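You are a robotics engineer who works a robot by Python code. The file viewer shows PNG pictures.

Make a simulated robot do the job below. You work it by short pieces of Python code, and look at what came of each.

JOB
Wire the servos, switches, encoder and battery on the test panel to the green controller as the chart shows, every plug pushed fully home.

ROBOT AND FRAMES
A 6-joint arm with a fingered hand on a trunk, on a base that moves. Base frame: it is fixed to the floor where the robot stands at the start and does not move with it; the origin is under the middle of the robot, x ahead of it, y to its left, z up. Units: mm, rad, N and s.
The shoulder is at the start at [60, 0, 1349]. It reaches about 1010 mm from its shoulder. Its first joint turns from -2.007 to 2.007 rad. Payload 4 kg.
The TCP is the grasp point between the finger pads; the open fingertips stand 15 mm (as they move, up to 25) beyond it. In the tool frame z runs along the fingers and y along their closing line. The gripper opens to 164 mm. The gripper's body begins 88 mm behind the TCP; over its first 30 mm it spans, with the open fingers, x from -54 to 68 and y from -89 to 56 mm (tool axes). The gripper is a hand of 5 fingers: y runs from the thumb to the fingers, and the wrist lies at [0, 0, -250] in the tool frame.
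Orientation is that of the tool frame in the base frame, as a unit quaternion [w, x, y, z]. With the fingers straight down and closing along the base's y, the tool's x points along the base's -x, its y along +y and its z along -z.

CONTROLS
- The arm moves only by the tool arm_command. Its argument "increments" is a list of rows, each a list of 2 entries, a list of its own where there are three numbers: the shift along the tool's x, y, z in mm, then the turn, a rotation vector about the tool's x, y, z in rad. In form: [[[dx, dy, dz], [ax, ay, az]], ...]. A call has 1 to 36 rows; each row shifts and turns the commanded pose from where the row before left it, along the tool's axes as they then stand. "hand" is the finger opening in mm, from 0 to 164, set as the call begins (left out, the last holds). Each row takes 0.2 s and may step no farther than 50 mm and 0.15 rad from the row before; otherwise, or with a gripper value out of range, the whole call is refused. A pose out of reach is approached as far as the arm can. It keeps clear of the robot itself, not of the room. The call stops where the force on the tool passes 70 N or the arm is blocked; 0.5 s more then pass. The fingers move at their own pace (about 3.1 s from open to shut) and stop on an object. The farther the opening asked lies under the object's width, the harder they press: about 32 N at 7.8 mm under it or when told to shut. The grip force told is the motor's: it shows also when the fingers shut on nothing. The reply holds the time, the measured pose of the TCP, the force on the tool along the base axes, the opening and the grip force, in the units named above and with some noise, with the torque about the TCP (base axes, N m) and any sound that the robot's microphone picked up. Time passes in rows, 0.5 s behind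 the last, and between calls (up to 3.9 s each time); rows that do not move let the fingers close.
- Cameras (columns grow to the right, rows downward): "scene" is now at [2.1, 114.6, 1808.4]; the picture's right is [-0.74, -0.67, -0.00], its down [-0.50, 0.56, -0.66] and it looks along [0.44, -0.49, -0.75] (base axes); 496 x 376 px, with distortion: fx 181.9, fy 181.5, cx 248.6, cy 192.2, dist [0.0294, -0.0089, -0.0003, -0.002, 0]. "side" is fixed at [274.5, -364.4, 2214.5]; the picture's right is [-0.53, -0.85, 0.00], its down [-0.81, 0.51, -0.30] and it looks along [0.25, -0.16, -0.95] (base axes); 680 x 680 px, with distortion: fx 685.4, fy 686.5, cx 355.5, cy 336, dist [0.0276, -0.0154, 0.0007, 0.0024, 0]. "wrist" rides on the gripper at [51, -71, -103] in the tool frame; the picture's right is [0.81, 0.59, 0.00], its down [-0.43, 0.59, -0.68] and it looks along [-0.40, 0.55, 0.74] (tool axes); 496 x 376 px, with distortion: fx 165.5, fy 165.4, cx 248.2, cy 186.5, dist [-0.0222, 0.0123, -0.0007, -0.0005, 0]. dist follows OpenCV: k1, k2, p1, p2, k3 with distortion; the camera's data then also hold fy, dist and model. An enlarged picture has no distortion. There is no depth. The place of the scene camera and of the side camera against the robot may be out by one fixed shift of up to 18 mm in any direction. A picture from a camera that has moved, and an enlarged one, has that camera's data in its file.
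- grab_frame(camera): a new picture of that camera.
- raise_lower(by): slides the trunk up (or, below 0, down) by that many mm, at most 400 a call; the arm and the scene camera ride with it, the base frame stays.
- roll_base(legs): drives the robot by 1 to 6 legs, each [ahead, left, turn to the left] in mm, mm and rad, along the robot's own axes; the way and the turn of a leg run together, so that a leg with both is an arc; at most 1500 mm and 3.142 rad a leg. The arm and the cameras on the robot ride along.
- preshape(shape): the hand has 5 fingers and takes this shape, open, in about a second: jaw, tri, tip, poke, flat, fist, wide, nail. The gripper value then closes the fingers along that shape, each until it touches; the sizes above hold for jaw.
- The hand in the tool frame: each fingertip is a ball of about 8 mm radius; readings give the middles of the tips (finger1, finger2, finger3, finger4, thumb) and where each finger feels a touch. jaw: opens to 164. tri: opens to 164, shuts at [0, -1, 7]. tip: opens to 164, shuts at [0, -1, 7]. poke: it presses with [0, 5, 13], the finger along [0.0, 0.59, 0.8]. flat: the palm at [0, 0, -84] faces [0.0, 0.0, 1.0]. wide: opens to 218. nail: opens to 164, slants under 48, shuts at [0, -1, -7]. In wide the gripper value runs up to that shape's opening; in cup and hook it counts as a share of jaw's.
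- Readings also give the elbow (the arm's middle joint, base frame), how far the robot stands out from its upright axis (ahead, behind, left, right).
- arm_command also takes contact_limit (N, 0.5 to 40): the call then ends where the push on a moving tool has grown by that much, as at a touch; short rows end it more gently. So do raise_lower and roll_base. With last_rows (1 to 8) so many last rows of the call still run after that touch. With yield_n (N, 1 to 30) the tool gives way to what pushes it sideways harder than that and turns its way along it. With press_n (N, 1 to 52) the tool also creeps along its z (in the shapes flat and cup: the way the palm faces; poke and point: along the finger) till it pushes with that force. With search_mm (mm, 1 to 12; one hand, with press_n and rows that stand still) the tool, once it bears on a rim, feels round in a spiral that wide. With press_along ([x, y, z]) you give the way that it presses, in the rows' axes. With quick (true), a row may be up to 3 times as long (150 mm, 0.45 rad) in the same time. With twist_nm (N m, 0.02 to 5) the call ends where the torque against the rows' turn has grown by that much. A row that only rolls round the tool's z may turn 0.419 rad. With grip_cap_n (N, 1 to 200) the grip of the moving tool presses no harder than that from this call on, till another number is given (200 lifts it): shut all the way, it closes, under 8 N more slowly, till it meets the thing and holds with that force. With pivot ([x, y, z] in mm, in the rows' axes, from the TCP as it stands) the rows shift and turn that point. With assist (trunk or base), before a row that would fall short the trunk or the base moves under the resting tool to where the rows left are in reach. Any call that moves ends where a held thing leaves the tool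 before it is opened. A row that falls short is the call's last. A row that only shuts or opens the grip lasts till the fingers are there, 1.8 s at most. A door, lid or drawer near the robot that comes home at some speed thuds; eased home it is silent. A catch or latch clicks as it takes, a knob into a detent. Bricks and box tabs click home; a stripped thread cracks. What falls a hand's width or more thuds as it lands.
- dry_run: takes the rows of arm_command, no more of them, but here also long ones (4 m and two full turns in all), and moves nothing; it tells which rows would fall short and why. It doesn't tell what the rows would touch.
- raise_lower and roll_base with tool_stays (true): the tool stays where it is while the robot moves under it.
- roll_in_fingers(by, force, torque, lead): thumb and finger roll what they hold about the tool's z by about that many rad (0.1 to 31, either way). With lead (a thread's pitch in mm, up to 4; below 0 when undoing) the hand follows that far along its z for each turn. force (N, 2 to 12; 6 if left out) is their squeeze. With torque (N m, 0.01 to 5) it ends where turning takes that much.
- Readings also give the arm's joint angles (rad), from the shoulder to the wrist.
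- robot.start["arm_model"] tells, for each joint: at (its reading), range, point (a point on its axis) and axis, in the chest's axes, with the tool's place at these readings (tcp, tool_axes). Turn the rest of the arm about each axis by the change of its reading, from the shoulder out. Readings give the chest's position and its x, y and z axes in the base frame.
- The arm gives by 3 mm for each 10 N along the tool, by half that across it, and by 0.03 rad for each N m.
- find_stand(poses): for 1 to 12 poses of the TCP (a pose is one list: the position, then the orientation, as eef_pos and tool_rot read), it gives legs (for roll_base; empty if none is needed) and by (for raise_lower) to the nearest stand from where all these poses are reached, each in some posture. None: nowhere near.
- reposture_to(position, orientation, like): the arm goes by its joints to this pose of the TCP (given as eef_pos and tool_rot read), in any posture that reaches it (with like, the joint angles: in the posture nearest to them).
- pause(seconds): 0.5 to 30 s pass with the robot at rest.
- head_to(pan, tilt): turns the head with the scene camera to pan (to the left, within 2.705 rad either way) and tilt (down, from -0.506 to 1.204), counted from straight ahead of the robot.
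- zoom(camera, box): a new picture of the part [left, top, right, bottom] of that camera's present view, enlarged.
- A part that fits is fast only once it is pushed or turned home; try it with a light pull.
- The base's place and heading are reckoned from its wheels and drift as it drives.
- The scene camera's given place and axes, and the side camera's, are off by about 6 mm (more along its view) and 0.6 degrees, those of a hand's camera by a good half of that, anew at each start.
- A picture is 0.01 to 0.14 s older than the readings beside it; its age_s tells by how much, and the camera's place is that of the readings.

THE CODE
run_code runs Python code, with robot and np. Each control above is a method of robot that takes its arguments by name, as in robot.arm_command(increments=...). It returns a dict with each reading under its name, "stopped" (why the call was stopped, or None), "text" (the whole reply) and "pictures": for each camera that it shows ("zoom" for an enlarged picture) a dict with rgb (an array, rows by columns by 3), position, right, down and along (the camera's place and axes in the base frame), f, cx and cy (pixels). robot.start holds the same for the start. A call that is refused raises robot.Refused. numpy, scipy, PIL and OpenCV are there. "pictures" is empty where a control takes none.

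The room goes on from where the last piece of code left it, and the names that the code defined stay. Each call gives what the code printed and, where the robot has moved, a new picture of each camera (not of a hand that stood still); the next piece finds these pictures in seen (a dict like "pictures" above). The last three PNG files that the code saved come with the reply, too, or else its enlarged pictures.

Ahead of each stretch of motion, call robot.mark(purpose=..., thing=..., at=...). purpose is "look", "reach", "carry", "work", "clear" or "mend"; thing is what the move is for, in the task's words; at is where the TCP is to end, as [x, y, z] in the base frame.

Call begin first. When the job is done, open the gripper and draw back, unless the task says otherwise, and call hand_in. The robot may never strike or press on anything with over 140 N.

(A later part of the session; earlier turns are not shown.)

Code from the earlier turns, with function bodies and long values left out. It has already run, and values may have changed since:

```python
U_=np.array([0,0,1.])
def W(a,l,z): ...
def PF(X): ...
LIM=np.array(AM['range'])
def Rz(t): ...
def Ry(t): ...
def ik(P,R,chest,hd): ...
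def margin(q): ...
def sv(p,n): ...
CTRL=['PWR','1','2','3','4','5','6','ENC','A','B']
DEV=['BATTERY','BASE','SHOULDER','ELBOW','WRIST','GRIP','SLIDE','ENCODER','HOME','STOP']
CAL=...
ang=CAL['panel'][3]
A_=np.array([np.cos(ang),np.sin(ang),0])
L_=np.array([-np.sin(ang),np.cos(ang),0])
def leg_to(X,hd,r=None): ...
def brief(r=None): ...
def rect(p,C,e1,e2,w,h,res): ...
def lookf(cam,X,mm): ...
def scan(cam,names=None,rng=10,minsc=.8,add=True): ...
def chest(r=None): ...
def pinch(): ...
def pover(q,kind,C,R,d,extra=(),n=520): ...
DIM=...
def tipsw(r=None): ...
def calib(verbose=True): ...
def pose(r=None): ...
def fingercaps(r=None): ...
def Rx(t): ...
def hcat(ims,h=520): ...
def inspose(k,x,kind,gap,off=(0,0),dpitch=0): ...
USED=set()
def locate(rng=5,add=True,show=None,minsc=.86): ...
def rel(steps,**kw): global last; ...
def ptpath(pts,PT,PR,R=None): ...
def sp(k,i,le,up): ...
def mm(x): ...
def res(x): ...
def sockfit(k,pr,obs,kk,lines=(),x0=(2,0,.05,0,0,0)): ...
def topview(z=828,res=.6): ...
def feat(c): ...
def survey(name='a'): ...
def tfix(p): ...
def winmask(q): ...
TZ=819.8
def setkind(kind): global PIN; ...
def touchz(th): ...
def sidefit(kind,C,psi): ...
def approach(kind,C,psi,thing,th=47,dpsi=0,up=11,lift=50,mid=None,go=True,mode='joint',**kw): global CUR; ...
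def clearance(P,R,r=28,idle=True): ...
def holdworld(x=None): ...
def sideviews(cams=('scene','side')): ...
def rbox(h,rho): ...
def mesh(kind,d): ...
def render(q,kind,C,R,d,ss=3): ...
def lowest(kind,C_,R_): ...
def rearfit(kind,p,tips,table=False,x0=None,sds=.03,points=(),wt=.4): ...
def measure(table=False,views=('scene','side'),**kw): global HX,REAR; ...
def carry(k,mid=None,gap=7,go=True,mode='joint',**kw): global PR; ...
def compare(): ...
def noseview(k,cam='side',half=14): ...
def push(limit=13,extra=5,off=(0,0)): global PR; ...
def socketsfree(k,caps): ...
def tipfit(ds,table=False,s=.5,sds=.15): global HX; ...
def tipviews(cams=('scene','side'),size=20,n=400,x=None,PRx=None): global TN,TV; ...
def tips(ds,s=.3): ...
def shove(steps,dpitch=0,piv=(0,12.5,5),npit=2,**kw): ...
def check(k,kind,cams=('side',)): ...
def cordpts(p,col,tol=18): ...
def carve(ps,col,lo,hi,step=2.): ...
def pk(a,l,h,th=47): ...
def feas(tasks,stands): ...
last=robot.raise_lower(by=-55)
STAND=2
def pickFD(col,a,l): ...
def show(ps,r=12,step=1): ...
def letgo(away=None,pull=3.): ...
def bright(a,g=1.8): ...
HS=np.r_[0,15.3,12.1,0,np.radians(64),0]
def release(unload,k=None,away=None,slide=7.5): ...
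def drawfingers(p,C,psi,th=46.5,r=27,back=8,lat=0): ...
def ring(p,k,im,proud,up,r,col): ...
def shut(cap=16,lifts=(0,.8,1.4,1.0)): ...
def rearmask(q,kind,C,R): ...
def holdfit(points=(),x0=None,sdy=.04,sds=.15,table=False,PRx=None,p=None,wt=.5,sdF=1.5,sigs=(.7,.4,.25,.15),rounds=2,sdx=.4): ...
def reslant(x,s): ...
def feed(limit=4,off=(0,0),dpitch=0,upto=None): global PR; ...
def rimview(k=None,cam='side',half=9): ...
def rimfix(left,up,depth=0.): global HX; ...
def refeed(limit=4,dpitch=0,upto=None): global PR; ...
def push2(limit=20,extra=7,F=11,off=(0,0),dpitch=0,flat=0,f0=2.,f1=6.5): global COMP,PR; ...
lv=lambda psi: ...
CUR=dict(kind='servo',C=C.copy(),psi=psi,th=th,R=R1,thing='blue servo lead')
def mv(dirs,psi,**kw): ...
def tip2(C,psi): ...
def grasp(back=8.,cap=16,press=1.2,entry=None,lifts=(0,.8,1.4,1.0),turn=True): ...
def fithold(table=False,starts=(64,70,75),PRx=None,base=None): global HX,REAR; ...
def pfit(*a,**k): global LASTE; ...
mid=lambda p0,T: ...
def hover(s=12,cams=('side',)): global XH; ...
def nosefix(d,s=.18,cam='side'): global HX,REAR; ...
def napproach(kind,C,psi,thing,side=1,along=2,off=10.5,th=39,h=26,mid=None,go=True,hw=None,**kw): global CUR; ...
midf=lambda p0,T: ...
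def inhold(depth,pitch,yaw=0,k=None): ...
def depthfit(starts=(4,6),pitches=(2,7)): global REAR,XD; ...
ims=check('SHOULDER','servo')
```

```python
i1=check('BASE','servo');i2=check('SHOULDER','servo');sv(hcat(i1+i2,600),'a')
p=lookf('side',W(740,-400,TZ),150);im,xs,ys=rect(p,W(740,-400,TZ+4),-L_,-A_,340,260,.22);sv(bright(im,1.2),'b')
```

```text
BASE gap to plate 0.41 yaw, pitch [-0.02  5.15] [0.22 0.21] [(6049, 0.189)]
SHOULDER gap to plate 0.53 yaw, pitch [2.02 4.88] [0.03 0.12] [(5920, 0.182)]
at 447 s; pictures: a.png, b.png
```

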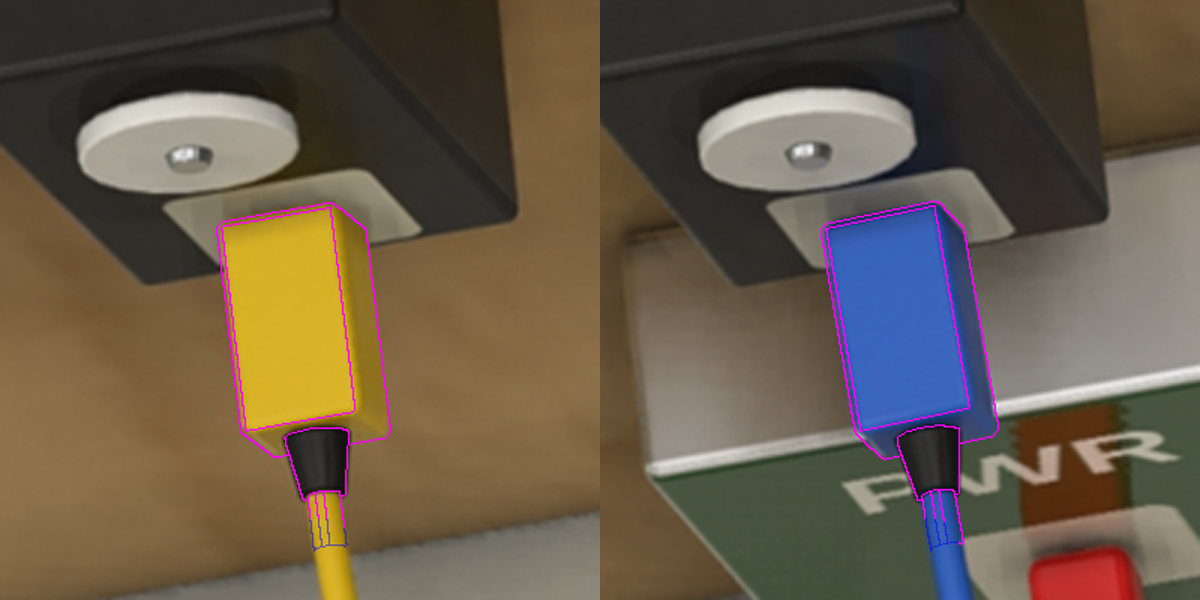

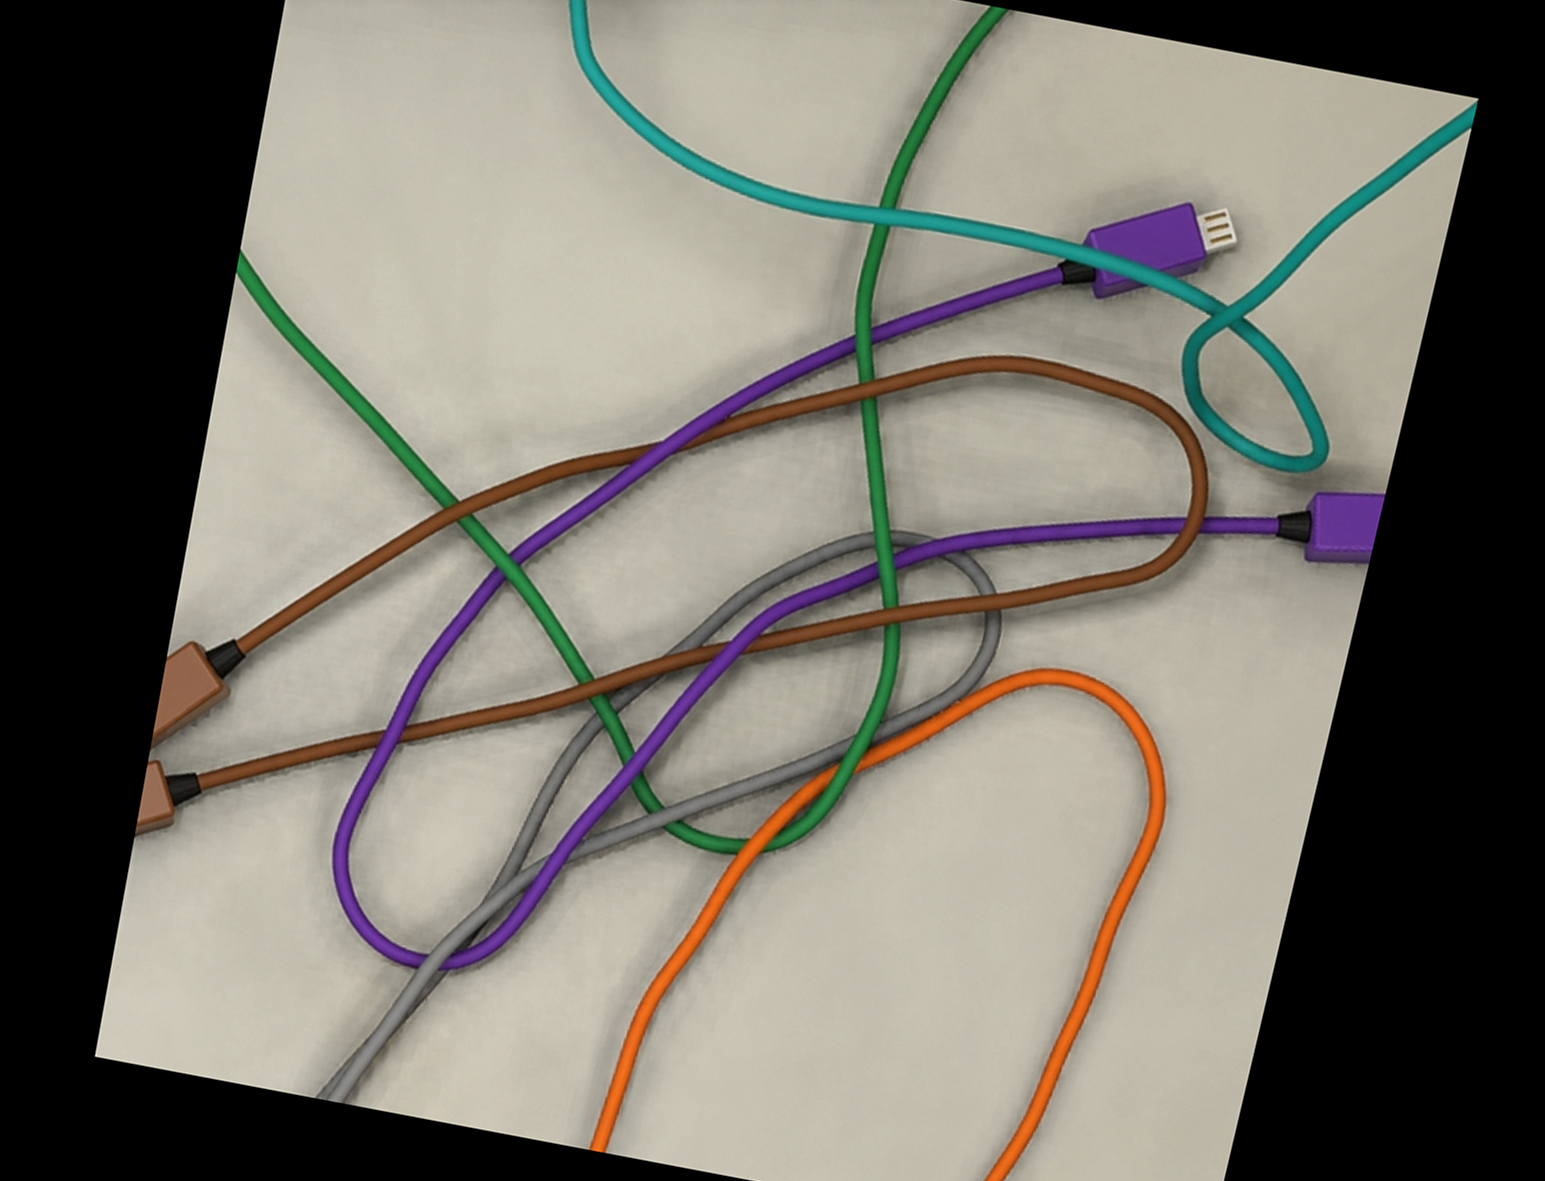

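```python
print(HS[:3],np.degrees(HS[3:]))
H62=np.r_[0,14,13.4,0,np.radians(63),0];H78=np.r_[0,16,10,0,np.radians(78),0]
stands=[(115,-307,1050),(115,-307,1104),(115,-307,1200),(115,-307,1300),(160,-320,1104),(160,-320,1200),(130,-200,1104),(130,-200,1200),(130,-90,1104),(130,-90,1200),(130,0,1150)]
T1={'br1':pk(716,-266,122),'br2':pk(692,-255,105),'gy1':pk(571,-274,154),'gy2':pk(590,-268,135),'or1':pk(535,-351,177),'or2':pk(492,-371,138),'pu2':pk(754,-530,-88),'pu1':pk(813,-483,-75),'bk1':pk(572,-91,-123),'bk2':pk(542,-70,-124)}
feas(T1,stands)
T2={k:inspose(k,H62,'servo',0) for k in ('2','4','5','ENC','B','ELBOW','WRIST','GRIP','SLIDE','ENCODER','HOME')}
feas(T2,stands)
T3={k:inspose(k,H78,'servo',-8) for k in ('2','4','5','ENC','B','ELBOW','WRIST','GRIP','SLIDE','ENCODER','HOME')}
feas(T3,stands)
```

```text
[ 0.  15.3 12.1] [ 0. 64.  0.]
                    br1    br2    gy1    gy2    or1    or2    pu2    pu1    bk1    bk2
 115  -307  1050  -0.13+  0.10+ -0.11+ -0.04+ -0.24-  0.00+  0.42-  0.50- -0.22- -0.21-
 115  -307  1104  -0.07+  0.16+ -0.03+  0.04+ -0.24-  0.10+  0.46-  0.54- -0.15- -0.14-
 115  -307  1200   0.01+  0.25+  0.09+  0.15+ -0.24-  0.24+  0.51-  0.58- -0.05- -0.07-
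 115  -307  1300   0.04+  0.30+  0.16+  0.23+ -0.24-  0.33+  0.51-  0.60- -0.02- -0.07-
 160  -320  1104   0.02+  0.23+  0.06+  0.12+ -0.26-  0.17+  0.49-  0.56- -0.10- -0.12-
 160  -320  1200   0.11+  0.32+  0.19+  0.25+ -0.26-  0.33+  0.47-  0.54- -0.06- -0.12-
 130  -200  1104  -0.16+  0.06+ -0.06+ -0.03+ -0.10-  0.01+  0.57-  0.65-  0.02-  0.03-
 130  -200  1200  -0.08+  0.15+  0.06+  0.09+ -0.10-  0.14+  0.60-  0.68-  0.09-  0.04-
 130   -90  1104  -0.33+ -0.10+ -0.15+ -0.15+ -0.08- -0.27-  0.65-  0.75-  0.14-  0.15-
 130   -90  1200  -0.27+ -0.02+ -0.04+ -0.04+  0.03- -0.27-  0.68-  0.77-  0.14-  0.09-
 130     0  1150      -- -0.23+ -0.20- -0.23+ -0.10- -0.23-  0.71-  0.83-  0.22-  0.17-
                      2      4      5    ENC      B  ELBOW  WRIST   GRIP  SLIDE ENCODE   HOME
 115  -307  1050   0.42-  0.20-  0.09- -0.14-  0.08+  0.71-  0.62-  0.32- -0.25+  0.33+  0.63+
 115  -307  1104   0.30-  0.11-  0.02- -0.14-  0.02+  0.63-  0.42-  0.15- -0.26+  0.15+  0.51+
 115  -307  1200   0.15-  0.01- -0.04- -0.14- -0.03+  0.35-  0.17-  0.01- -0.27+  0.02+  0.29+
 115  -307  1300   0.07- -0.04- -0.08- -0.14- -0.05+  0.18-  0.05- -0.06- -0.27+ -0.04+  0.19+
 160  -320  1104   0.27-  0.10-  0.02- -0.12- -0.02+  0.59-  0.41-  0.17- -0.11-  0.08+  0.45+
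 160  -320  1200   0.12- -0.01- -0.06- -0.13- -0.06+  0.32-  0.16-  0.01- -0.12- -0.03+  0.25+
 130  -200  1104   0.07- -0.09- -0.23+  0.07+  0.37+  0.32-  0.05- -0.12+  0.28+  0.59+  0.72+
 130  -200  1200  -0.02- -0.11- -0.24+  0.02+  0.27+  0.11- -0.05- -0.17+  0.11+  0.38+  0.64+
 130   -90  1104  -0.12- -0.02+  0.13+  0.43+  0.72+ -0.07-  0.04+  0.41+  0.63+  0.78+  0.79+
 130   -90  1200  -0.13- -0.06+  0.07+  0.32+  0.59+ -0.10- -0.06+  0.21+  0.48+  0.73+  0.75+
 130     0  1150  -0.05+  0.23+  0.37+  0.64+  0.72+  0.02+  0.33+  0.62+  0.79+  0.77+  0.71+
                      2      4      5    ENC      B  ELBOW  WRIST   GRIP  SLIDE ENCODE   HOME
 115  -307  1050   0.17-  0.03- -0.03- -0.14- -0.03+  0.37-  0.21-  0.03- -0.27+  0.01+  0.27+
 115  -307  1104   0.11- -0.01- -0.05- -0.14- -0.04+  0.27-  0.13- -0.01- -0.27+ -0.02+  0.21+
 115  -307  1200   0.04- -0.05- -0.09- -0.14- -0.06+  0.13-  0.03- -0.06- -0.27+ -0.06+  0.15+
 115  -307  1300   0.00- -0.08- -0.10- -0.14- -0.07+  0.05- -0.03- -0.09- -0.27+ -0.08+  0.11+
 160  -320  1104   0.09- -0.02- -0.06- -0.13- -0.07+  0.26-  0.13-  0.00- -0.13- -0.05+  0.19+
 160  -320  1200   0.01- -0.07- -0.10- -0.14- -0.08+  0.12-  0.02- -0.06- -0.13- -0.08+  0.13+
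 130  -200  1104  -0.03- -0.11- -0.24+ -0.00+  0.23+  0.07- -0.06- -0.18+  0.06+  0.29+  0.50+
 130  -200  1200  -0.07- -0.13- -0.24+ -0.02+  0.20+ -0.01- -0.09- -0.20+  0.02+  0.22+  0.42+
 130   -90  1104  -0.13- -0.07+  0.04+  0.27+  0.45+ -0.11- -0.09+  0.15+  0.37+  0.57+  0.56+
 130   -90  1200  -0.13- -0.09+  0.02+  0.24+  0.37+ -0.12- -0.12+  0.09+  0.30+  0.46+  0.48+
 130     0  1150  -0.09+  0.14+  0.25+  0.40+  0.45+ -0.08+  0.15+  0.36+  0.52+  0.52+  0.52+
at 447 s; pictures: none, as the robot has not moved
```

```python
print(LIM)
stands=[(a,l,z) for a in (60,130,190) for l in (-150,-90,-30) for z in (1150,1250,1350)]
T1={'or1':pk(535,-351,177),'or1b':pk(560,-353,175),'gy1':pk(571,-274,154),'pu2':pk(754,-530,-88),'gr2':pk(830,-430,-15),'5':inspose('5',H62,'servo',0),'4':inspose('4',H62,'servo',0),'SLIDE':inspose('SLIDE',H78,'servo',-8),'GRIP':inspose('GRIP',H78,'servo',-8)}
feas(T1,stands)
for st in [(130,-90,1200),(115,-307,1200)]:
    print(ik(*T1['or1'],W(*st),ang))
print(ik(*T1['4'],W(115,-307,1104),ang),ik(*pk(716,-266,122),W(115,-307,1104),ang))
```

```text
[[-1.95  1.95]
 [-0.31  2.71]
 [ 0.    0.  ]
 [ 0.03  2.57]
 [-2.86  2.86]
 [-1.41  1.41]
 [-3.    3.  ]]
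                    or1   or1b    gy1    pu2    gr2      5      4  SLIDE   GRIP
  60  -150  1150  -0.14- -0.21- -0.19+  0.54-  0.28+ -0.08+ -0.22+  0.16+ -0.06+
  60  -150  1250  -0.07- -0.15- -0.12+  0.57-  0.11+ -0.11+ -0.23+  0.11+ -0.08+
  60  -150  1350  -0.07- -0.17- -0.13+  0.56-  0.06+ -0.12+ -0.24+  0.08+ -0.10+
  60   -90  1150  -0.18- -0.26- -0.26+  0.57-  0.74+  0.11+ -0.04+  0.31+  0.10+
  60   -90  1250  -0.12- -0.21- -0.20+  0.60-  0.45+  0.05+ -0.07+  0.25+  0.06+
  60   -90  1350  -0.13- -0.30- -0.24+  0.43-  0.39+  0.03+ -0.09+  0.22+  0.04+
  60   -30  1150  -0.24- -0.34- -0.34-  0.59-  1.18+  0.30+  0.15+  0.47+  0.26+
  60   -30  1250  -0.19- -0.32- -0.30-  0.60-  0.91+  0.22+  0.09+  0.39+  0.20+
  60   -30  1350  -0.29-     --     --     --  0.83+  0.19+  0.07+  0.35+  0.17+
 130  -150  1150  -0.04- -0.07- -0.04+  0.63-  0.18+ -0.09+ -0.22+  0.17+ -0.05+
 130  -150  1250  -0.03- -0.06-  0.06+  0.65-  0.07+ -0.11+ -0.23+  0.13+ -0.07+
 130  -150  1350  -0.03- -0.06-  0.10+  0.60-  0.03+ -0.12+ -0.23+  0.11+ -0.08+
 130   -90  1150  -0.02- -0.09- -0.09+  0.67-  0.49+  0.09+ -0.04+  0.33+  0.12+
 130   -90  1250   0.03- -0.01- -0.00+  0.69-  0.31+  0.05+ -0.07+  0.27+  0.08+
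 130   -90  1350   0.04-  0.00-  0.02+  0.69-  0.25+  0.03+ -0.09+  0.24+  0.06+
 130   -30  1150  -0.07- -0.14- -0.22-  0.70-  0.83+  0.28+  0.14+  0.48+  0.28+
 130   -30  1250   0.01- -0.07- -0.22-  0.72-  0.60+  0.21+  0.08+  0.41+  0.22+
 130   -30  1350   0.02- -0.08- -0.22-  0.72-  0.53+  0.18+  0.06+  0.33+  0.20+
 190  -150  1150   0.00- -0.03-  0.08+  0.62-  0.18+ -0.08+ -0.22+  0.21+ -0.03+
 190  -150  1250   0.00- -0.02-  0.19+  0.46-  0.08+ -0.10+ -0.23+  0.16+ -0.05+
 190  -150  1350  -0.02- -0.02-  0.25+  0.37-  0.05+ -0.11+ -0.23+  0.13+ -0.06+
 190   -90  1150   0.07-  0.03- -0.24-  0.71-  0.43+  0.10+ -0.04+  0.37+  0.15+
 190   -90  1250   0.07-  0.04- -0.24-  0.55-  0.28+  0.06+ -0.07+  0.28+  0.11+
 190   -90  1350   0.05-  0.05- -0.24-  0.47-  0.23+  0.04+ -0.08+  0.18+  0.09+
 190   -30  1150   0.05- -0.02- -0.18-  0.76-  0.71+  0.29+  0.15+  0.43+  0.32+
 190   -30  1250   0.14-  0.07- -0.18-  0.67-  0.52+  0.22+  0.10+  0.31+  0.26+
 190   -30  1350   0.12-  0.10- -0.18-  0.61-  0.45+  0.19+  0.08+  0.23+  0.16+
[array([ 0.48,  1.09,  0.  ,  1.45, -0.31,  1.39, -0.24]), array([ 0.48,  1.09,  0.  ,  1.45,  2.83, -1.39,  2.9 ])]
[array([ 0.1 ,  1.  ,  0.  ,  1.64, -0.04,  1.31, -0.02]), array([ 0.1 ,  1.  ,  0.  ,  1.64,  3.11, -1.31,  3.12])]
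[array([-0.3 ,  0.65,  0.  ,  1.97, -2.68,  0.62, -0.25]), array([-0.3 ,  0.65,  0.  ,  1.97,  0.46, -0.62,  2.89])] [array([0.18, 1.01, 0.  , 1.29, 0.58, 1.48, 0.59]), array([ 0.18,  1.01,  0.  ,  1.29, -2.57, -1.48, -2.55])]
at 447 s; pictures: none, as the robot has not moved
```

```python
def feas2(tasks,stands):
    print(' '*17+' '.join(f'{k[:6]:>11}' for k in tasks))
    for ab,lb,zc in stands:
        s=''
        for k,(P,R) in tasks.items():
            q=ik(P,R,W(ab,lb,zc),ang)
            if not q: s+='          --';continue
            q=sorted(q,key=lambda x:-x[5]);s+=f' {margin(q[0]):5.2f}/{margin(q[1]):5.2f}'
        print(f'{ab:4d} {lb:5d} {zc:5d}',s)
T1={'br1':pk(716,-266,122,46.5),'br2':pk(692,-255,105,46.5),'or1':pk(535,-351,177,46.5),'or2':pk(492,-371,138,46.5),'pu2':pk(754,-530,-88),'2':inspose('2',H62,'servo',0),'4':inspose('4',H62,'servo',0),'5':inspose('5',H62,'servo',0),'5f':inspose('5',np.r_[0,15,12,0,np.radians(70),0],'servo',-8),'WRIST':inspose('WRIST',H78,'servo',-8),'GRIP':inspose('GRIP',H78,'servo',-8)}
feas2(T1,[(a,l,z) for a,l in ((115,-307),(160,-325),(188,-328)) for z in (1000,1050,1104,1160,1220)])
print([j['range'] for j in robot.start['arm_model']['joints']] if 'joints' in robot.start['arm_model'] else robot.start['arm_model'])
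C,psi,im=pickFD('brown',716,-266);C2,psi2,im2=pickFD('brown',692,-255)
p=lookf('side',C,60);sv(hcat([drawfingers(p,C,psi),drawfingers(p,C2,psi2)],800),'a')
```

```text
br1         br2         or1         or2         pu2           2           4           5          5f       WRIST        GRIP
 115  -307  1000  -0.19/-0.19  0.04/ 0.04 -0.20/-0.24 -0.09/-0.09  0.38/ 0.38  0.69/ 0.58  0.37/ 0.33  0.17/ 0.18  0.06/ 0.07  0.33/ 0.31  0.03/ 0.09
 115  -307  1050  -0.12/-0.12  0.11/ 0.11 -0.11/-0.24  0.01/-0.03  0.42/ 0.42  0.59/ 0.42  0.26/ 0.20  0.09/ 0.09  0.02/ 0.02  0.25/ 0.21 -0.01/ 0.03
 115  -307  1104  -0.06/-0.06  0.17/ 0.17 -0.02/-0.24  0.11/-0.02  0.46/ 0.46  0.48/ 0.30  0.18/ 0.11  0.03/ 0.02 -0.01/-0.02  0.19/ 0.13 -0.05/-0.01
 115  -307  1160  -0.01/-0.01  0.22/ 0.22  0.06/-0.24  0.19/-0.02  0.49/ 0.49  0.41/ 0.20  0.13/ 0.04 -0.00/-0.02 -0.03/-0.05  0.15/ 0.06 -0.07/-0.04
 115  -307  1220   0.03/ 0.03  0.27/ 0.27  0.13/-0.24  0.27/-0.01  0.52/ 0.52  0.35/ 0.13  0.10/-0.00 -0.03/-0.05 -0.05/-0.07  0.12/ 0.01 -0.08/-0.07
 160  -325  1000  -0.10/-0.10  0.11/ 0.11 -0.13/-0.26 -0.03/-0.03  0.40/ 0.40  0.59/ 0.56  0.44/ 0.34  0.25/ 0.21  0.13/ 0.10  0.41/ 0.34  0.12/ 0.14
 160  -325  1050  -0.03/-0.03  0.18/ 0.18 -0.03/-0.26  0.08/-0.03  0.45/ 0.45  0.58/ 0.41  0.32/ 0.21  0.15/ 0.11  0.08/ 0.03  0.32/ 0.23  0.06/ 0.07
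 160  -325  1104   0.04/ 0.04  0.24/ 0.24  0.07/-0.26  0.19/-0.02  0.49/ 0.49  0.53/ 0.28  0.24/ 0.11  0.09/ 0.03  0.05/-0.02  0.26/ 0.14  0.02/ 0.01
 160  -325  1160   0.09/ 0.09  0.30/ 0.30  0.16/-0.26  0.29/-0.02  0.52/ 0.52  0.46/ 0.18  0.19/ 0.03  0.05/-0.02  0.03/-0.06  0.22/ 0.07 -0.01/-0.03
 160  -325  1220   0.14/ 0.14  0.35/ 0.31  0.24/-0.26  0.37/-0.05  0.54/ 0.44  0.40/ 0.10  0.15/-0.02  0.03/-0.06  0.01/-0.09  0.18/ 0.01 -0.02/-0.07
 188  -328  1000  -0.06/-0.06  0.14/ 0.14 -0.09/-0.27 -0.00/-0.04  0.42/ 0.42  0.51/ 0.51  0.37/ 0.33  0.26/ 0.21  0.15/ 0.10  0.37/ 0.35  0.15/ 0.16
 188  -328  1050   0.01/ 0.01  0.21/ 0.21  0.01/-0.27  0.11/-0.04  0.46/ 0.46  0.51/ 0.38  0.34/ 0.20  0.17/ 0.10  0.10/ 0.03  0.35/ 0.23  0.09/ 0.08
 188  -328  1104   0.08/ 0.08  0.28/ 0.28  0.12/-0.27  0.23/-0.03  0.50/ 0.50  0.53/ 0.25  0.26/ 0.09  0.11/ 0.02  0.07/-0.03  0.29/ 0.14  0.04/ 0.01
 188  -328  1160   0.15/ 0.15  0.34/ 0.32  0.21/-0.26  0.33/-0.04  0.54/ 0.46  0.47/ 0.15  0.21/ 0.02  0.07/-0.04  0.04/-0.07  0.24/ 0.06  0.02/-0.04
 188  -328  1220   0.20/ 0.20  0.39/ 0.25  0.30/-0.26  0.43/-0.07  0.56/ 0.36  0.42/ 0.07  0.17/-0.04  0.04/-0.08  0.03/-0.10  0.21/-0.01 -0.00/-0.08
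{'at': [1.75004, 0.08936, 0.0, 1.95145, -0.00017, 1.1006, 2.96252], 'range': [[-1.95477, 1.95477], [-0.31416, 2.70526], [0.0, 0.0], [0.03491, 2.56563], [-2.86234, 2.86234], [-1.41372, 1.41372], [-3.00197, 3.00197]], 'point': [[60.7, 0.6, -99.7], [60.8, 0.7, 0.3], [59.1, -8.6, 105.7], [48.4, -68.3, 348.2], [24.7, -199.2, 324.4], [-19.0, -440.4, 200.0], [-19.1, -440.4, 130.0]], 'axis': [[-0.0006, -0.0005, -1.0], [0.984, -0.1782, -0.0005], [0.0, 0.0, 0.0], [0.984, -0.1782, -0.0005], [-0.1592, -0.8775, -0.4525], [0.984, -0.1782, -0.0006], [-0.0007, -0.0005, -1.0]], 'slides': [False, False, False, False, False, False, False], 'tcp': [-19.2, -440.5, -50.0], 'tool_axes': [[-1.0, 0.0, 0.0007], [0.0, 1.0, -0.0005], [-0.0007, -0.0005, -1.0]]}
side fit [ 715.5  -266.26  825.5 ] 124.6 [(9478, 0.205)]
side fit [ 692.23 -255.17  825.5 ] 104.9 [(7203, 0.2)]
at 447 s; pictures: a.png
```

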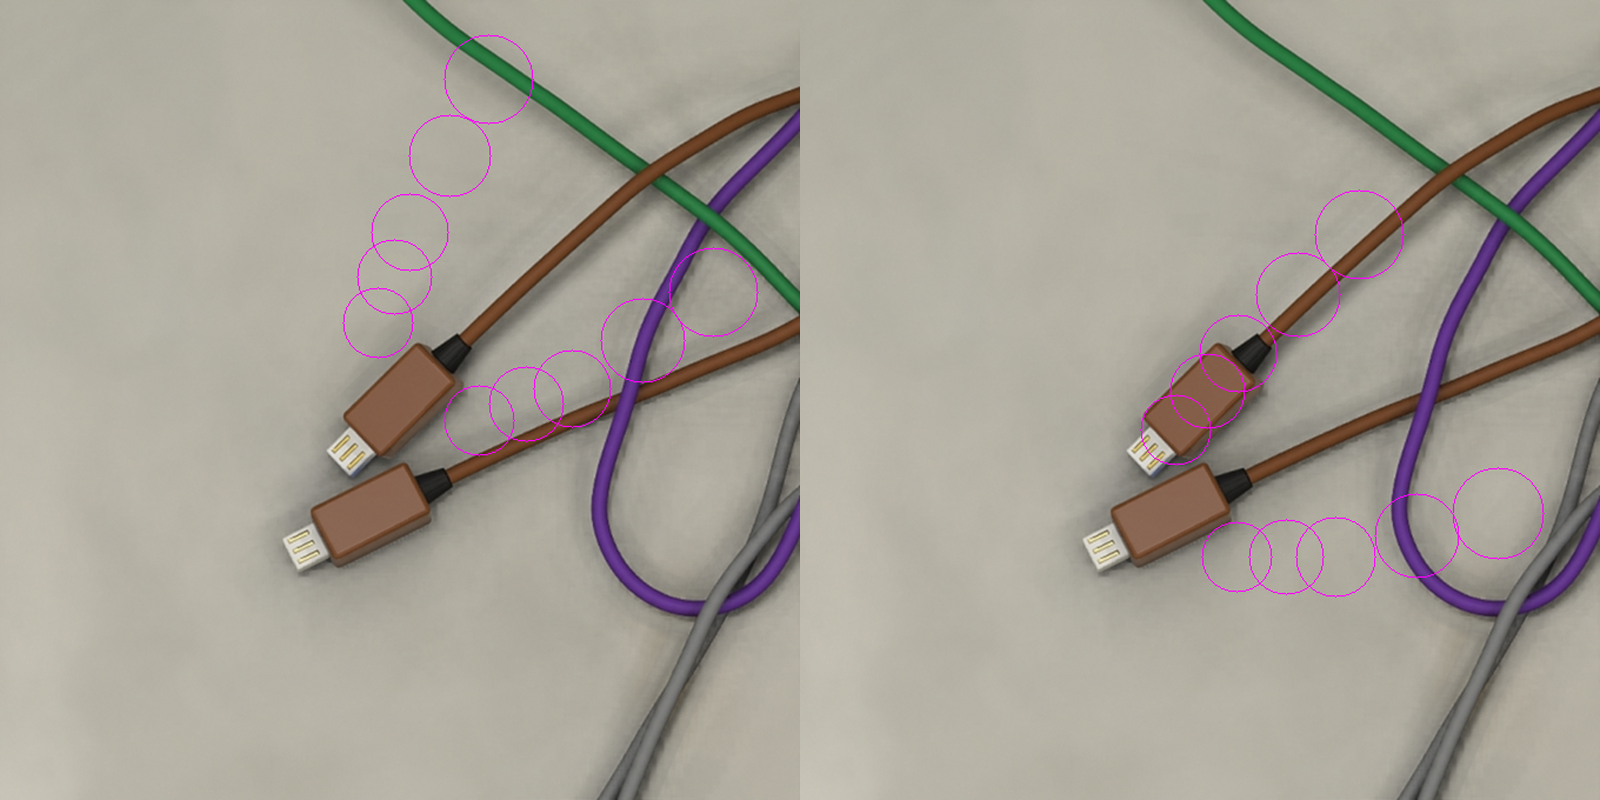

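```python
print(CAL['st'],PF(chest()[0]))
leg=leg_to(W(182,-324,0),ang);print(leg)
```

```text
{0: array([0., 0., 0.]), 1: array([4.87, 0.94, 0.  ]), 2: array([ 3.56, -2.93,  0.  ])} [ 115.45 -304.98 1102.3 ]
[70.1028304723381, -15.220413632231056, -0.0010882916687765531]
at 447 s; pictures: none, as the robot has not moved
```

```python
def restand(a,l,thing):
    global last,STAND
    robot.mark(purpose='reach',thing=thing,at=pose()[0].tolist())
    last=robot.roll_base(legs=[leg_to(W(a,l,0),ang)],tool_stays=True);brief();print(PF(chest()[0]))
    prev=CAL['st'][STAND];STAND+=1;CAL['st'][STAND]=prev.copy()
    un=[k for k in CTRL+DEV if k not in USED];scan('scene',un,rng=12);scan('wrist',un,rng=12);calib();print(CAL['st'])
restand(182,-324,'brown servo lead')
```

```text
t 448.9 stop None tcp [ 767.53    8.81 1106.8 ] F [ 0.03 -0.63 -0.8 ] open 37.1 ff 0.1 q [-0.873, 0.276, 0.0, 2.133, 1.161, -0.972, 2.47]
    torque: [-0.04, -0.01, -0.02]
    fingertips: [[24.7, -8.2, 6.3], [16.2, 20.6, 5.7], [-16.1, 22.5, 6.7], [-24.9, -8.3, 6.2], [-0.6, -26.9, 7.8]]
[ 184.87 -318.9  1103.5 ]
scene []
wrist [('4', 0.6, 1.8), ('5', 0.8, 1.9), ('WRIST', 0.5, 1.6), ('GRIP', 0.9, 1.5)]
panel [ 758.129  -497.0866  895.2743   -0.367    45.9955   80.0043  114.9883   -0.0143    0.0159]
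wrist [ 3.1833 -0.5239 -2.4799  0.0027 -0.0019 -0.0008]
side [  6.1947 -15.5622  -6.8728   0.0029  -0.0088  -0.0077]
scene [ 2.8678 -9.6064 -4.5055 -0.008  -0.0031  0.0028]
sd panel [1.0206 1.059  0.9338 0.0016] wrist [1.1067 0.7854 0.9171 0.0009 0.0005 0.0007]
st {0: array([0., 0., 0.]), 1: array([4.5207, 1.1954, 0.0029]), 2: array([ 3.1852, -2.7719, -0.0001]), 3: array([ 4.3889, -2.9574, -0.0011])}
  pe 2 [ 0.6677 -0.1728  0.5776 -0.0003  0.0001  0.0019] 0.09
  pe 3 [ 0.2757  0.274  -0.132  -0.0003  0.0003  0.0007] 0.09
  pe 3 [ 0.4167 -0.5737  0.2179  0.0001 -0.0013  0.    ] 0.07
  pe 3 [-0.0974 -0.6268  0.2726 -0.0007 -0.002   0.0008] 0.18
  pe 4 [ 0.2598 -0.3791 -0.0206 -0.0004 -0.0006  0.0007] 0.11
  pe 4 [-0.3185 -0.2492 -0.3759 -0.0002  0.      0.0002] 0.09
side 22 rms 0.11 max 0.36
scene 97 rms 0.15 max 0.6
{0: array([0., 0., 0.]), 1: array([4.52, 1.2 , 0.  ]), 2: array([ 3.19, -2.77, -0.  ]), 3: array([ 4.39, -2.96, -0.  ])}
at 449 s; pictures: scene, wrist, side, 1587_zoom.png, 1588_zoom.png, 1589_zoom.png
```

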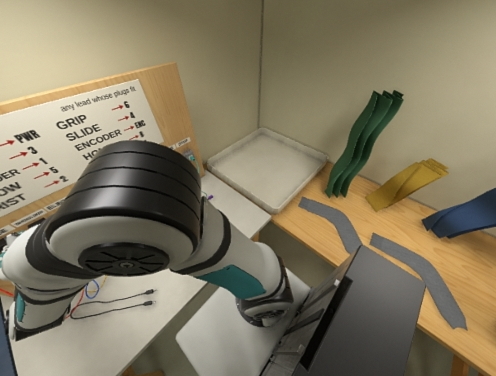

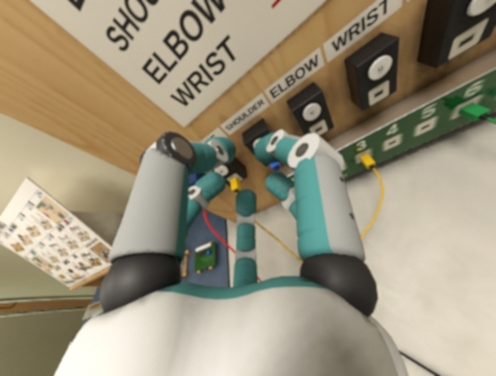

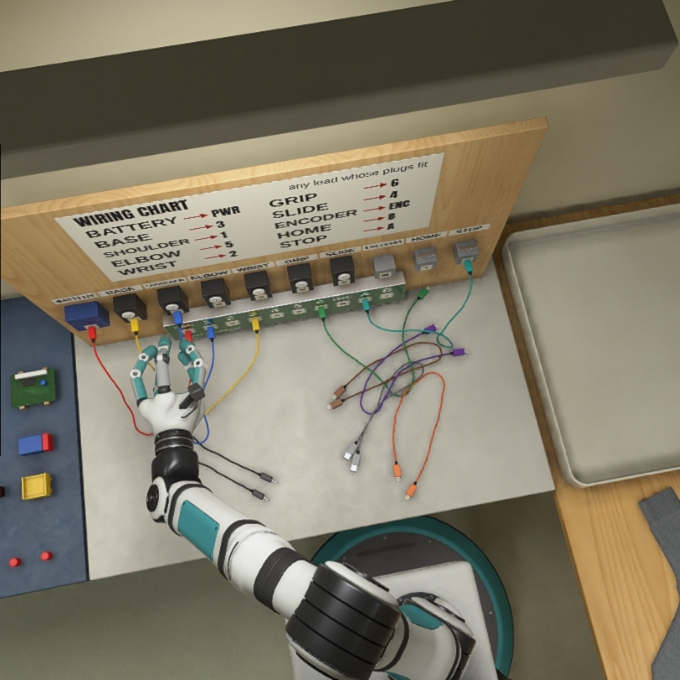

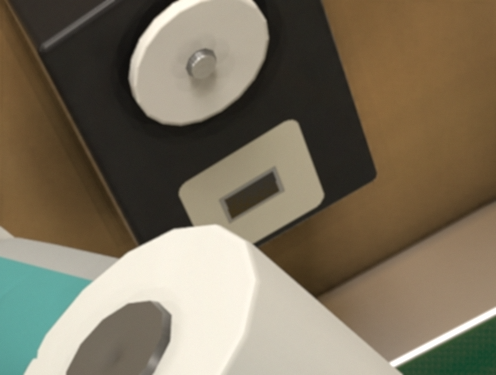

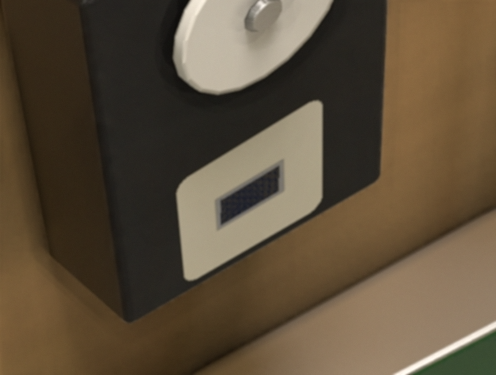

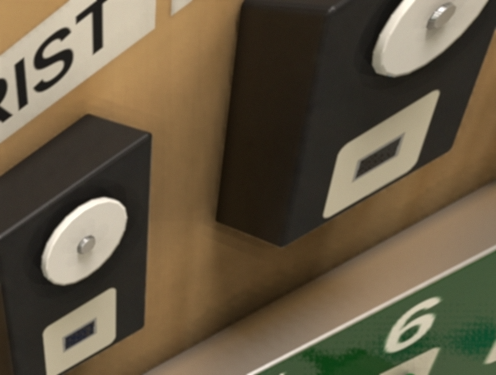

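```python
FD=survey('b');C,psi,im=pickFD('brown',716,-266)
p0=pinch();T=C+20*U_
ps=approach('servo',C,psi,'brown servo lead',th=46.5,mid=[W(680,-60,1090),W(680,-250,960)],go=False);show(ps,27,2)
P,R=ps[-1];print('wrist',PF(P-250*R[:,2]))
```

```text
0 red [895.  31.] -173
1 blk [ 693. -390.] -81
2 blk [571. -91.] -122
3 yel [ 894. -114.] 4
4 teal [ 894. -357.] 1
5 blue [939.  48.] 4
6 blue [894. -18.] -1
7 brown [ 716. -267.] 121
8 brown [ 692. -256.] 106
9 grey [ 571. -274.] 155
10 green [ 895. -260.] 0
11 green [ 897. -484.] -54
12 purp [ 753. -530.] -90
13 org [ 535. -352.] 176
14 org [ 492. -372.] 137
side fit [ 715.14 -266.65  825.5 ] 124.7 [(9242, 0.204)]
plan: 25 rows, margin 0.00 (end 0.03), max dq 0.04, table 10.7 (mid 46.7), panel 1.5, pitch -21..29, q end [0.17 0.83 0.   1.6  0.56 1.38 0.5 ]
every row is in reach
[ 767.    6. 1086.] [239.  99.] head 1 pitch 16 roll -1 [-0.87  0.26  0.    2.16  1.15 -0.96  2.46]
[ 749.  -11. 1084.] [239. 113.] head 9 pitch 11 roll -6 [-0.83  0.14  0.    2.25  1.11 -0.8   2.34]
[ 731.  -37. 1076.] [234. 130.] head 19 pitch 3 roll -13 [-0.74  0.01  0.    2.35  1.06 -0.57  2.15]
[ 718.  -64. 1065.] [223. 138.] head 29 pitch -5 roll -19 [-0.63 -0.08  0.    2.4   1.   -0.33  1.95]
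[ 708.  -91. 1050.] [210. 141.] head 38 pitch -13 roll -22 [-0.5  -0.13  0.    2.41  0.94 -0.08  1.75]
[ 701. -118. 1033.] [196. 142.] head 49 pitch -22 roll -23 [-0.37 -0.12  0.    2.39  0.88  0.17  1.55]
[ 697. -144. 1014.] [179. 142.] head 62 pitch -29 roll -19 [-0.24 -0.06  0.    2.33  0.81  0.42  1.34]
[ 695. -170.  992.] [160. 136.] head 77 pitch -33 roll -14 [-0.12  0.04  0.    2.24  0.76  0.66  1.15]
[ 695. -195.  969.] [138. 131.] head 93 pitch -33 roll -7 [-0.02  0.19  0.    2.11  0.7   0.89  0.96]
[ 697. -219.  943.] [113. 115.] head 108 pitch -28 roll -2 [0.06 0.37 0.   1.96 0.65 1.11 0.79]
[ 701. -242.  912.] [83. 61.] head 121 pitch -20 roll 0 [0.12 0.58 0.   1.78 0.59 1.32 0.62]
[ 712. -267.  864.] [35.  9.] head 125 pitch -16 roll 0 [0.16 0.77 0.   1.64 0.56 1.39 0.51]
[ 720. -273.  841.] [11.  1.] head 125 pitch -16 roll 0 [0.17 0.83 0.   1.6  0.56 1.38 0.5 ]
wrist [ 817.87 -415.29 1031.95]
at 449 s; pictures: scene, wrist, side, b.png
```

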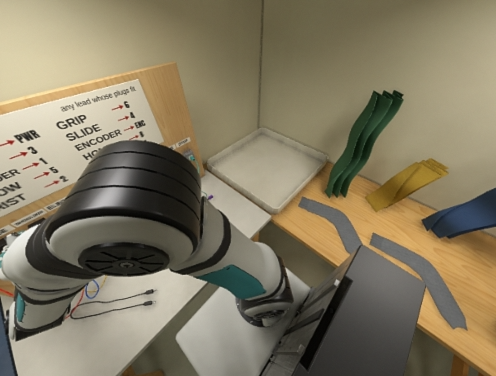

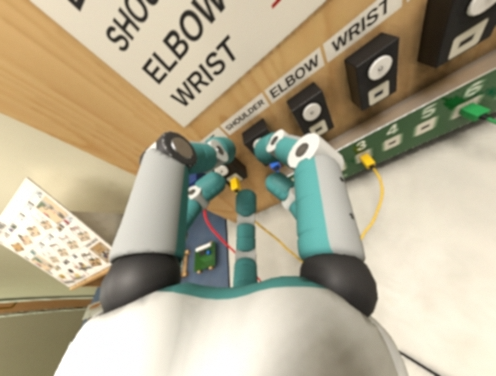

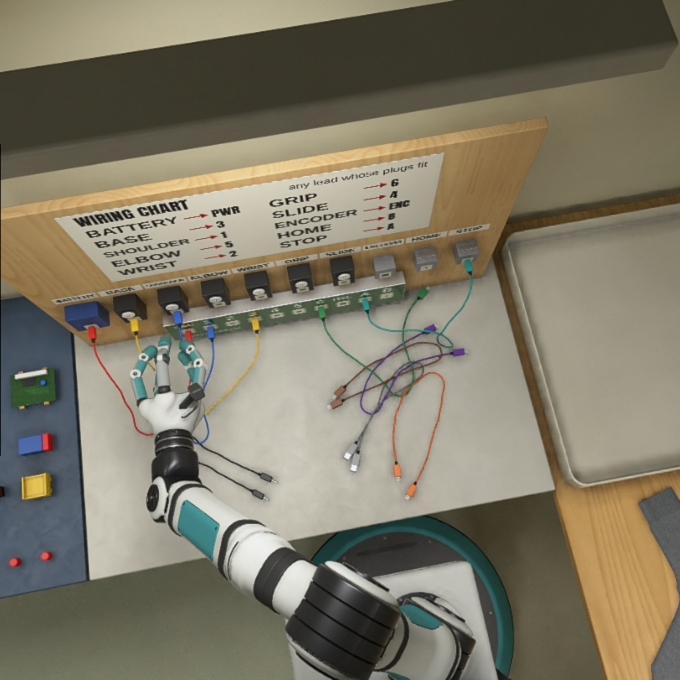

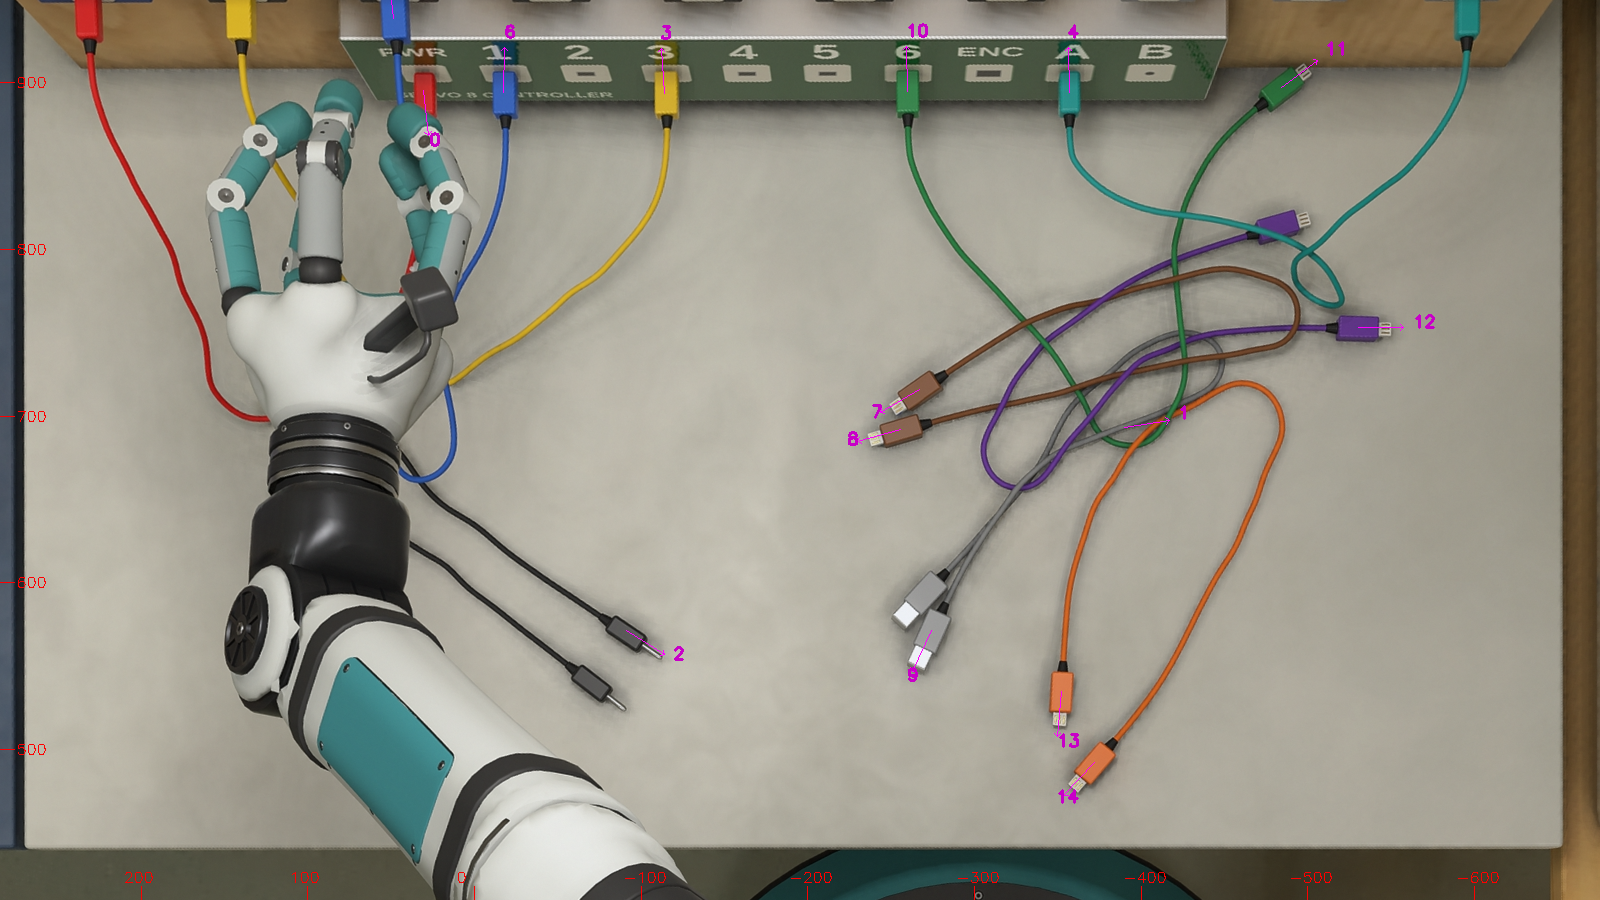

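```python
kw=dict(th=46.3,dpsi=-3,mid=[W(680,-60,1090),W(690,-250,950)],s1=.92)
ps=approach('servo',C,psi,'brown servo lead',go=False,**kw)
cl=min(clearance(P,R,27,False)[1] for P,R in ps);print(cl)
if cl>7: ps=approach('servo',C,psi,'brown servo lead',go=True,**kw)
```

```text
plan: 24 rows, margin 0.05 (end 0.06), max dq 0.04, table 10.7 (mid 44.4), panel 9.7, pitch -22..29, q end [0.18 0.82 0.   1.63 0.58 1.35 0.51]
every row is in reach
9.748728069066516
plan: 24 rows, margin 0.05 (end 0.06), max dq 0.04, table 10.7 (mid 44.4), panel 9.7, pitch -22..29, q end [0.18 0.82 0.   1.63 0.58 1.35 0.51]
every row is in reach
t 454.1 stop None tcp [ 715.21 -264.43  860.15] F [ 0.11 -0.28  1.  ] open 37.3 ff 0.0 q [0.173, 0.815, 0.0, 1.627, 0.592, 1.353, 0.515]
    torque: [-0.01, 0.01, 0.02]
    fingertips: [[24.7, -8.2, 6.3], [16.2, 20.6, 5.7], [-16.1, 22.5, 6.7], [-24.9, -8.3, 6.2], [-0.6, -26.9, 7.8]]
plug [ 714.59 -264.89  825.5 ] 118.2 [(6232, 0.202)]
f2 [ -8.88 -17.52  15.74] f3 [-11.48  14.68  13.73] pinch [-8.51 -1.27 15.35]
at 454 s; pictures: scene, wrist, side, a.png
```

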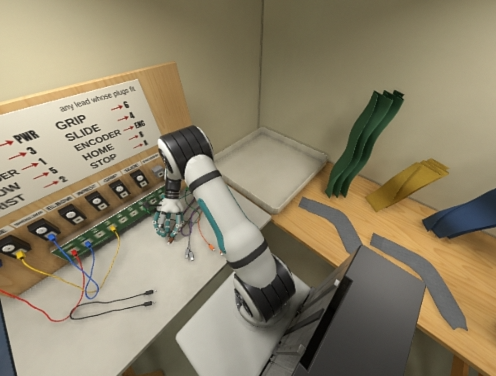

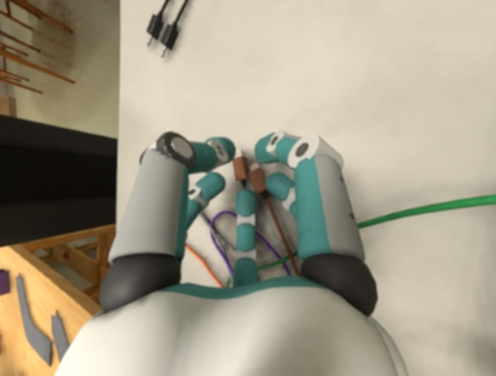

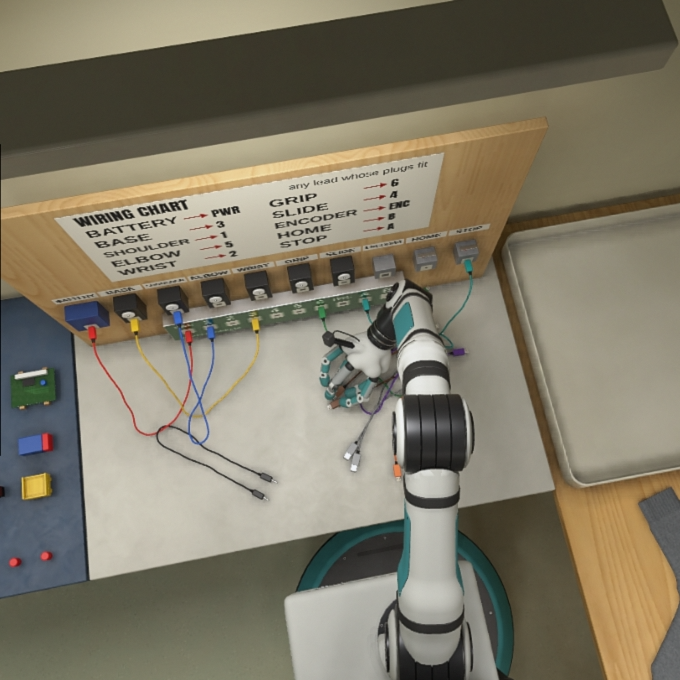

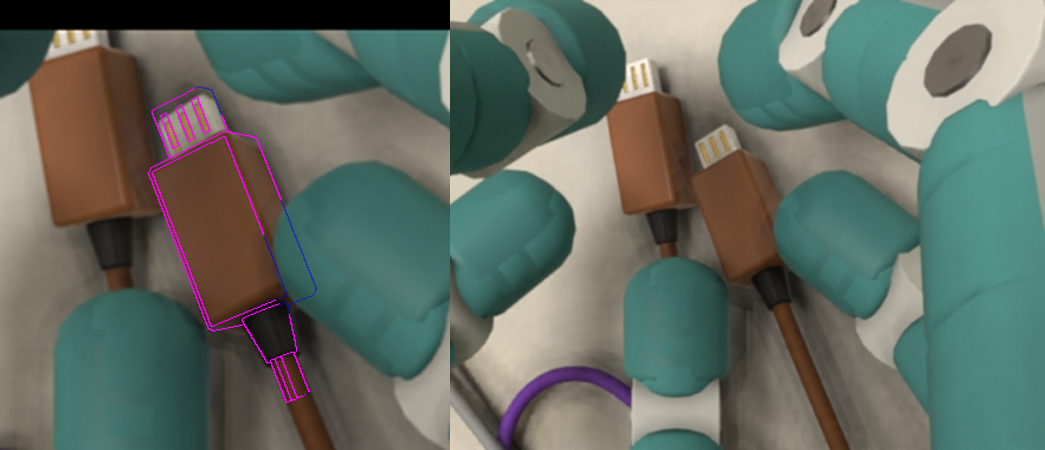

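```python
pW=lookf('wrist',CUR['C'],25);pS=lookf('side',CUR['C'],25);pC=lookf('scene',CUR['C'],25)
sv(hcat([bright(x['rgb'],1.3) for x in (pW,pS,pC)],480),'a')
```

```text
at 454 s; pictures: a.png
```

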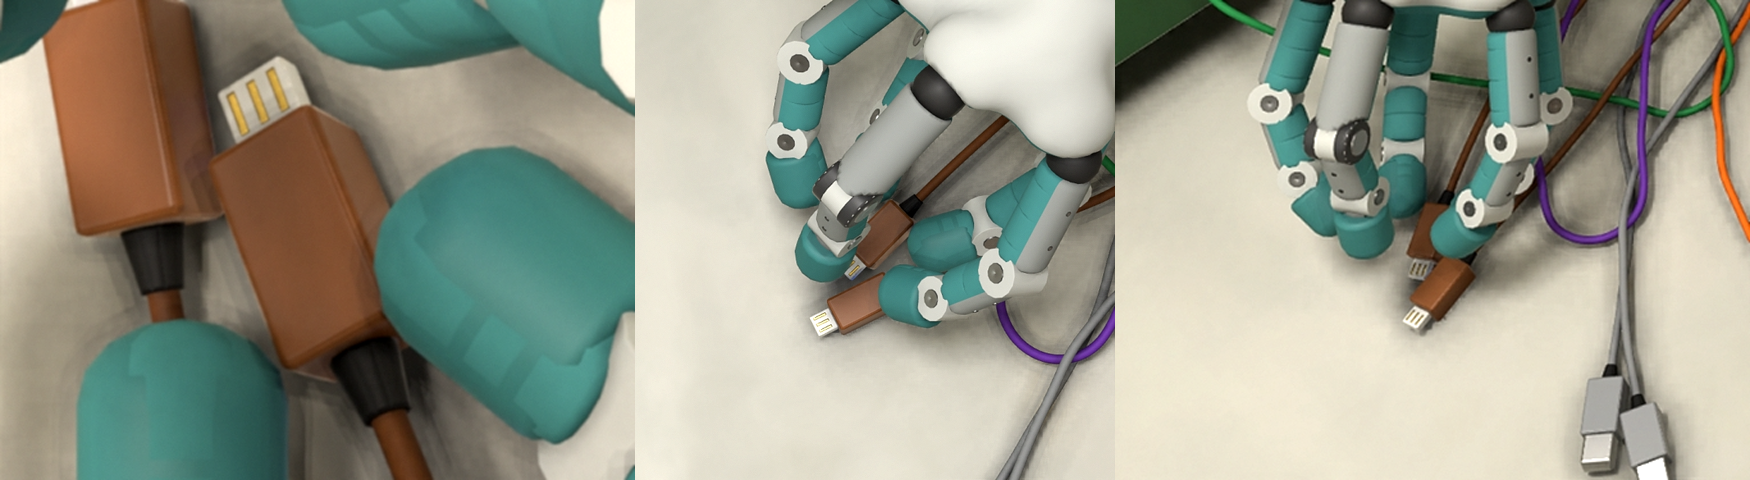

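```python
def tiltfit(kind,C,psi,extra=()):
    m=lambda x:(x[:3],Rz(x[3])@Ry(x[4])@Rx(x[5]),DIM[kind])
    pr=lambda x:[(lowest(kind,*m(x)[:2])-TZ-.2)/.2]
    x,e,sd,Qs=pfit(kind,[(lookf('wrist',C,30),fingercaps(),1.)]+list(extra),m,[*C,psi,.05,0],[4,4,4,.15,.2,.2],sigs=(1.2,.7,.4,.25,.2),prior=pr)
    print('plug',PF(x[:3]),'head, nose down, roll',np.degrees([x[3]-ang,x[4],x[5]]),e,sd[:3],np.degrees(sd[3:]))
    t=(tipsw()-x[:3])@Rz(x[3]);print('f2',t[1],'f3',t[2],'pinch',(pinch()-x[:3])@Rz(x[3]))
    return x,pover(Qs[0],kind,*m(x),n=500)
x,im=tiltfit('servo',CUR['C'],CUR['psi']+.04);sv(im,'a')
```

```text
plug [ 715.75 -265.12  828.11] head, nose down, roll [122.29  11.86  -0.23] [(5649, 0.167)] [0.05 0.04 0.11] [0.16 0.32 0.6 ]
f2 [ -9.31 -15.97  13.13] f3 [-9.58 16.34 11.13] pinch [-7.76  0.22 12.74]
at 454 s; pictures: a.png
```

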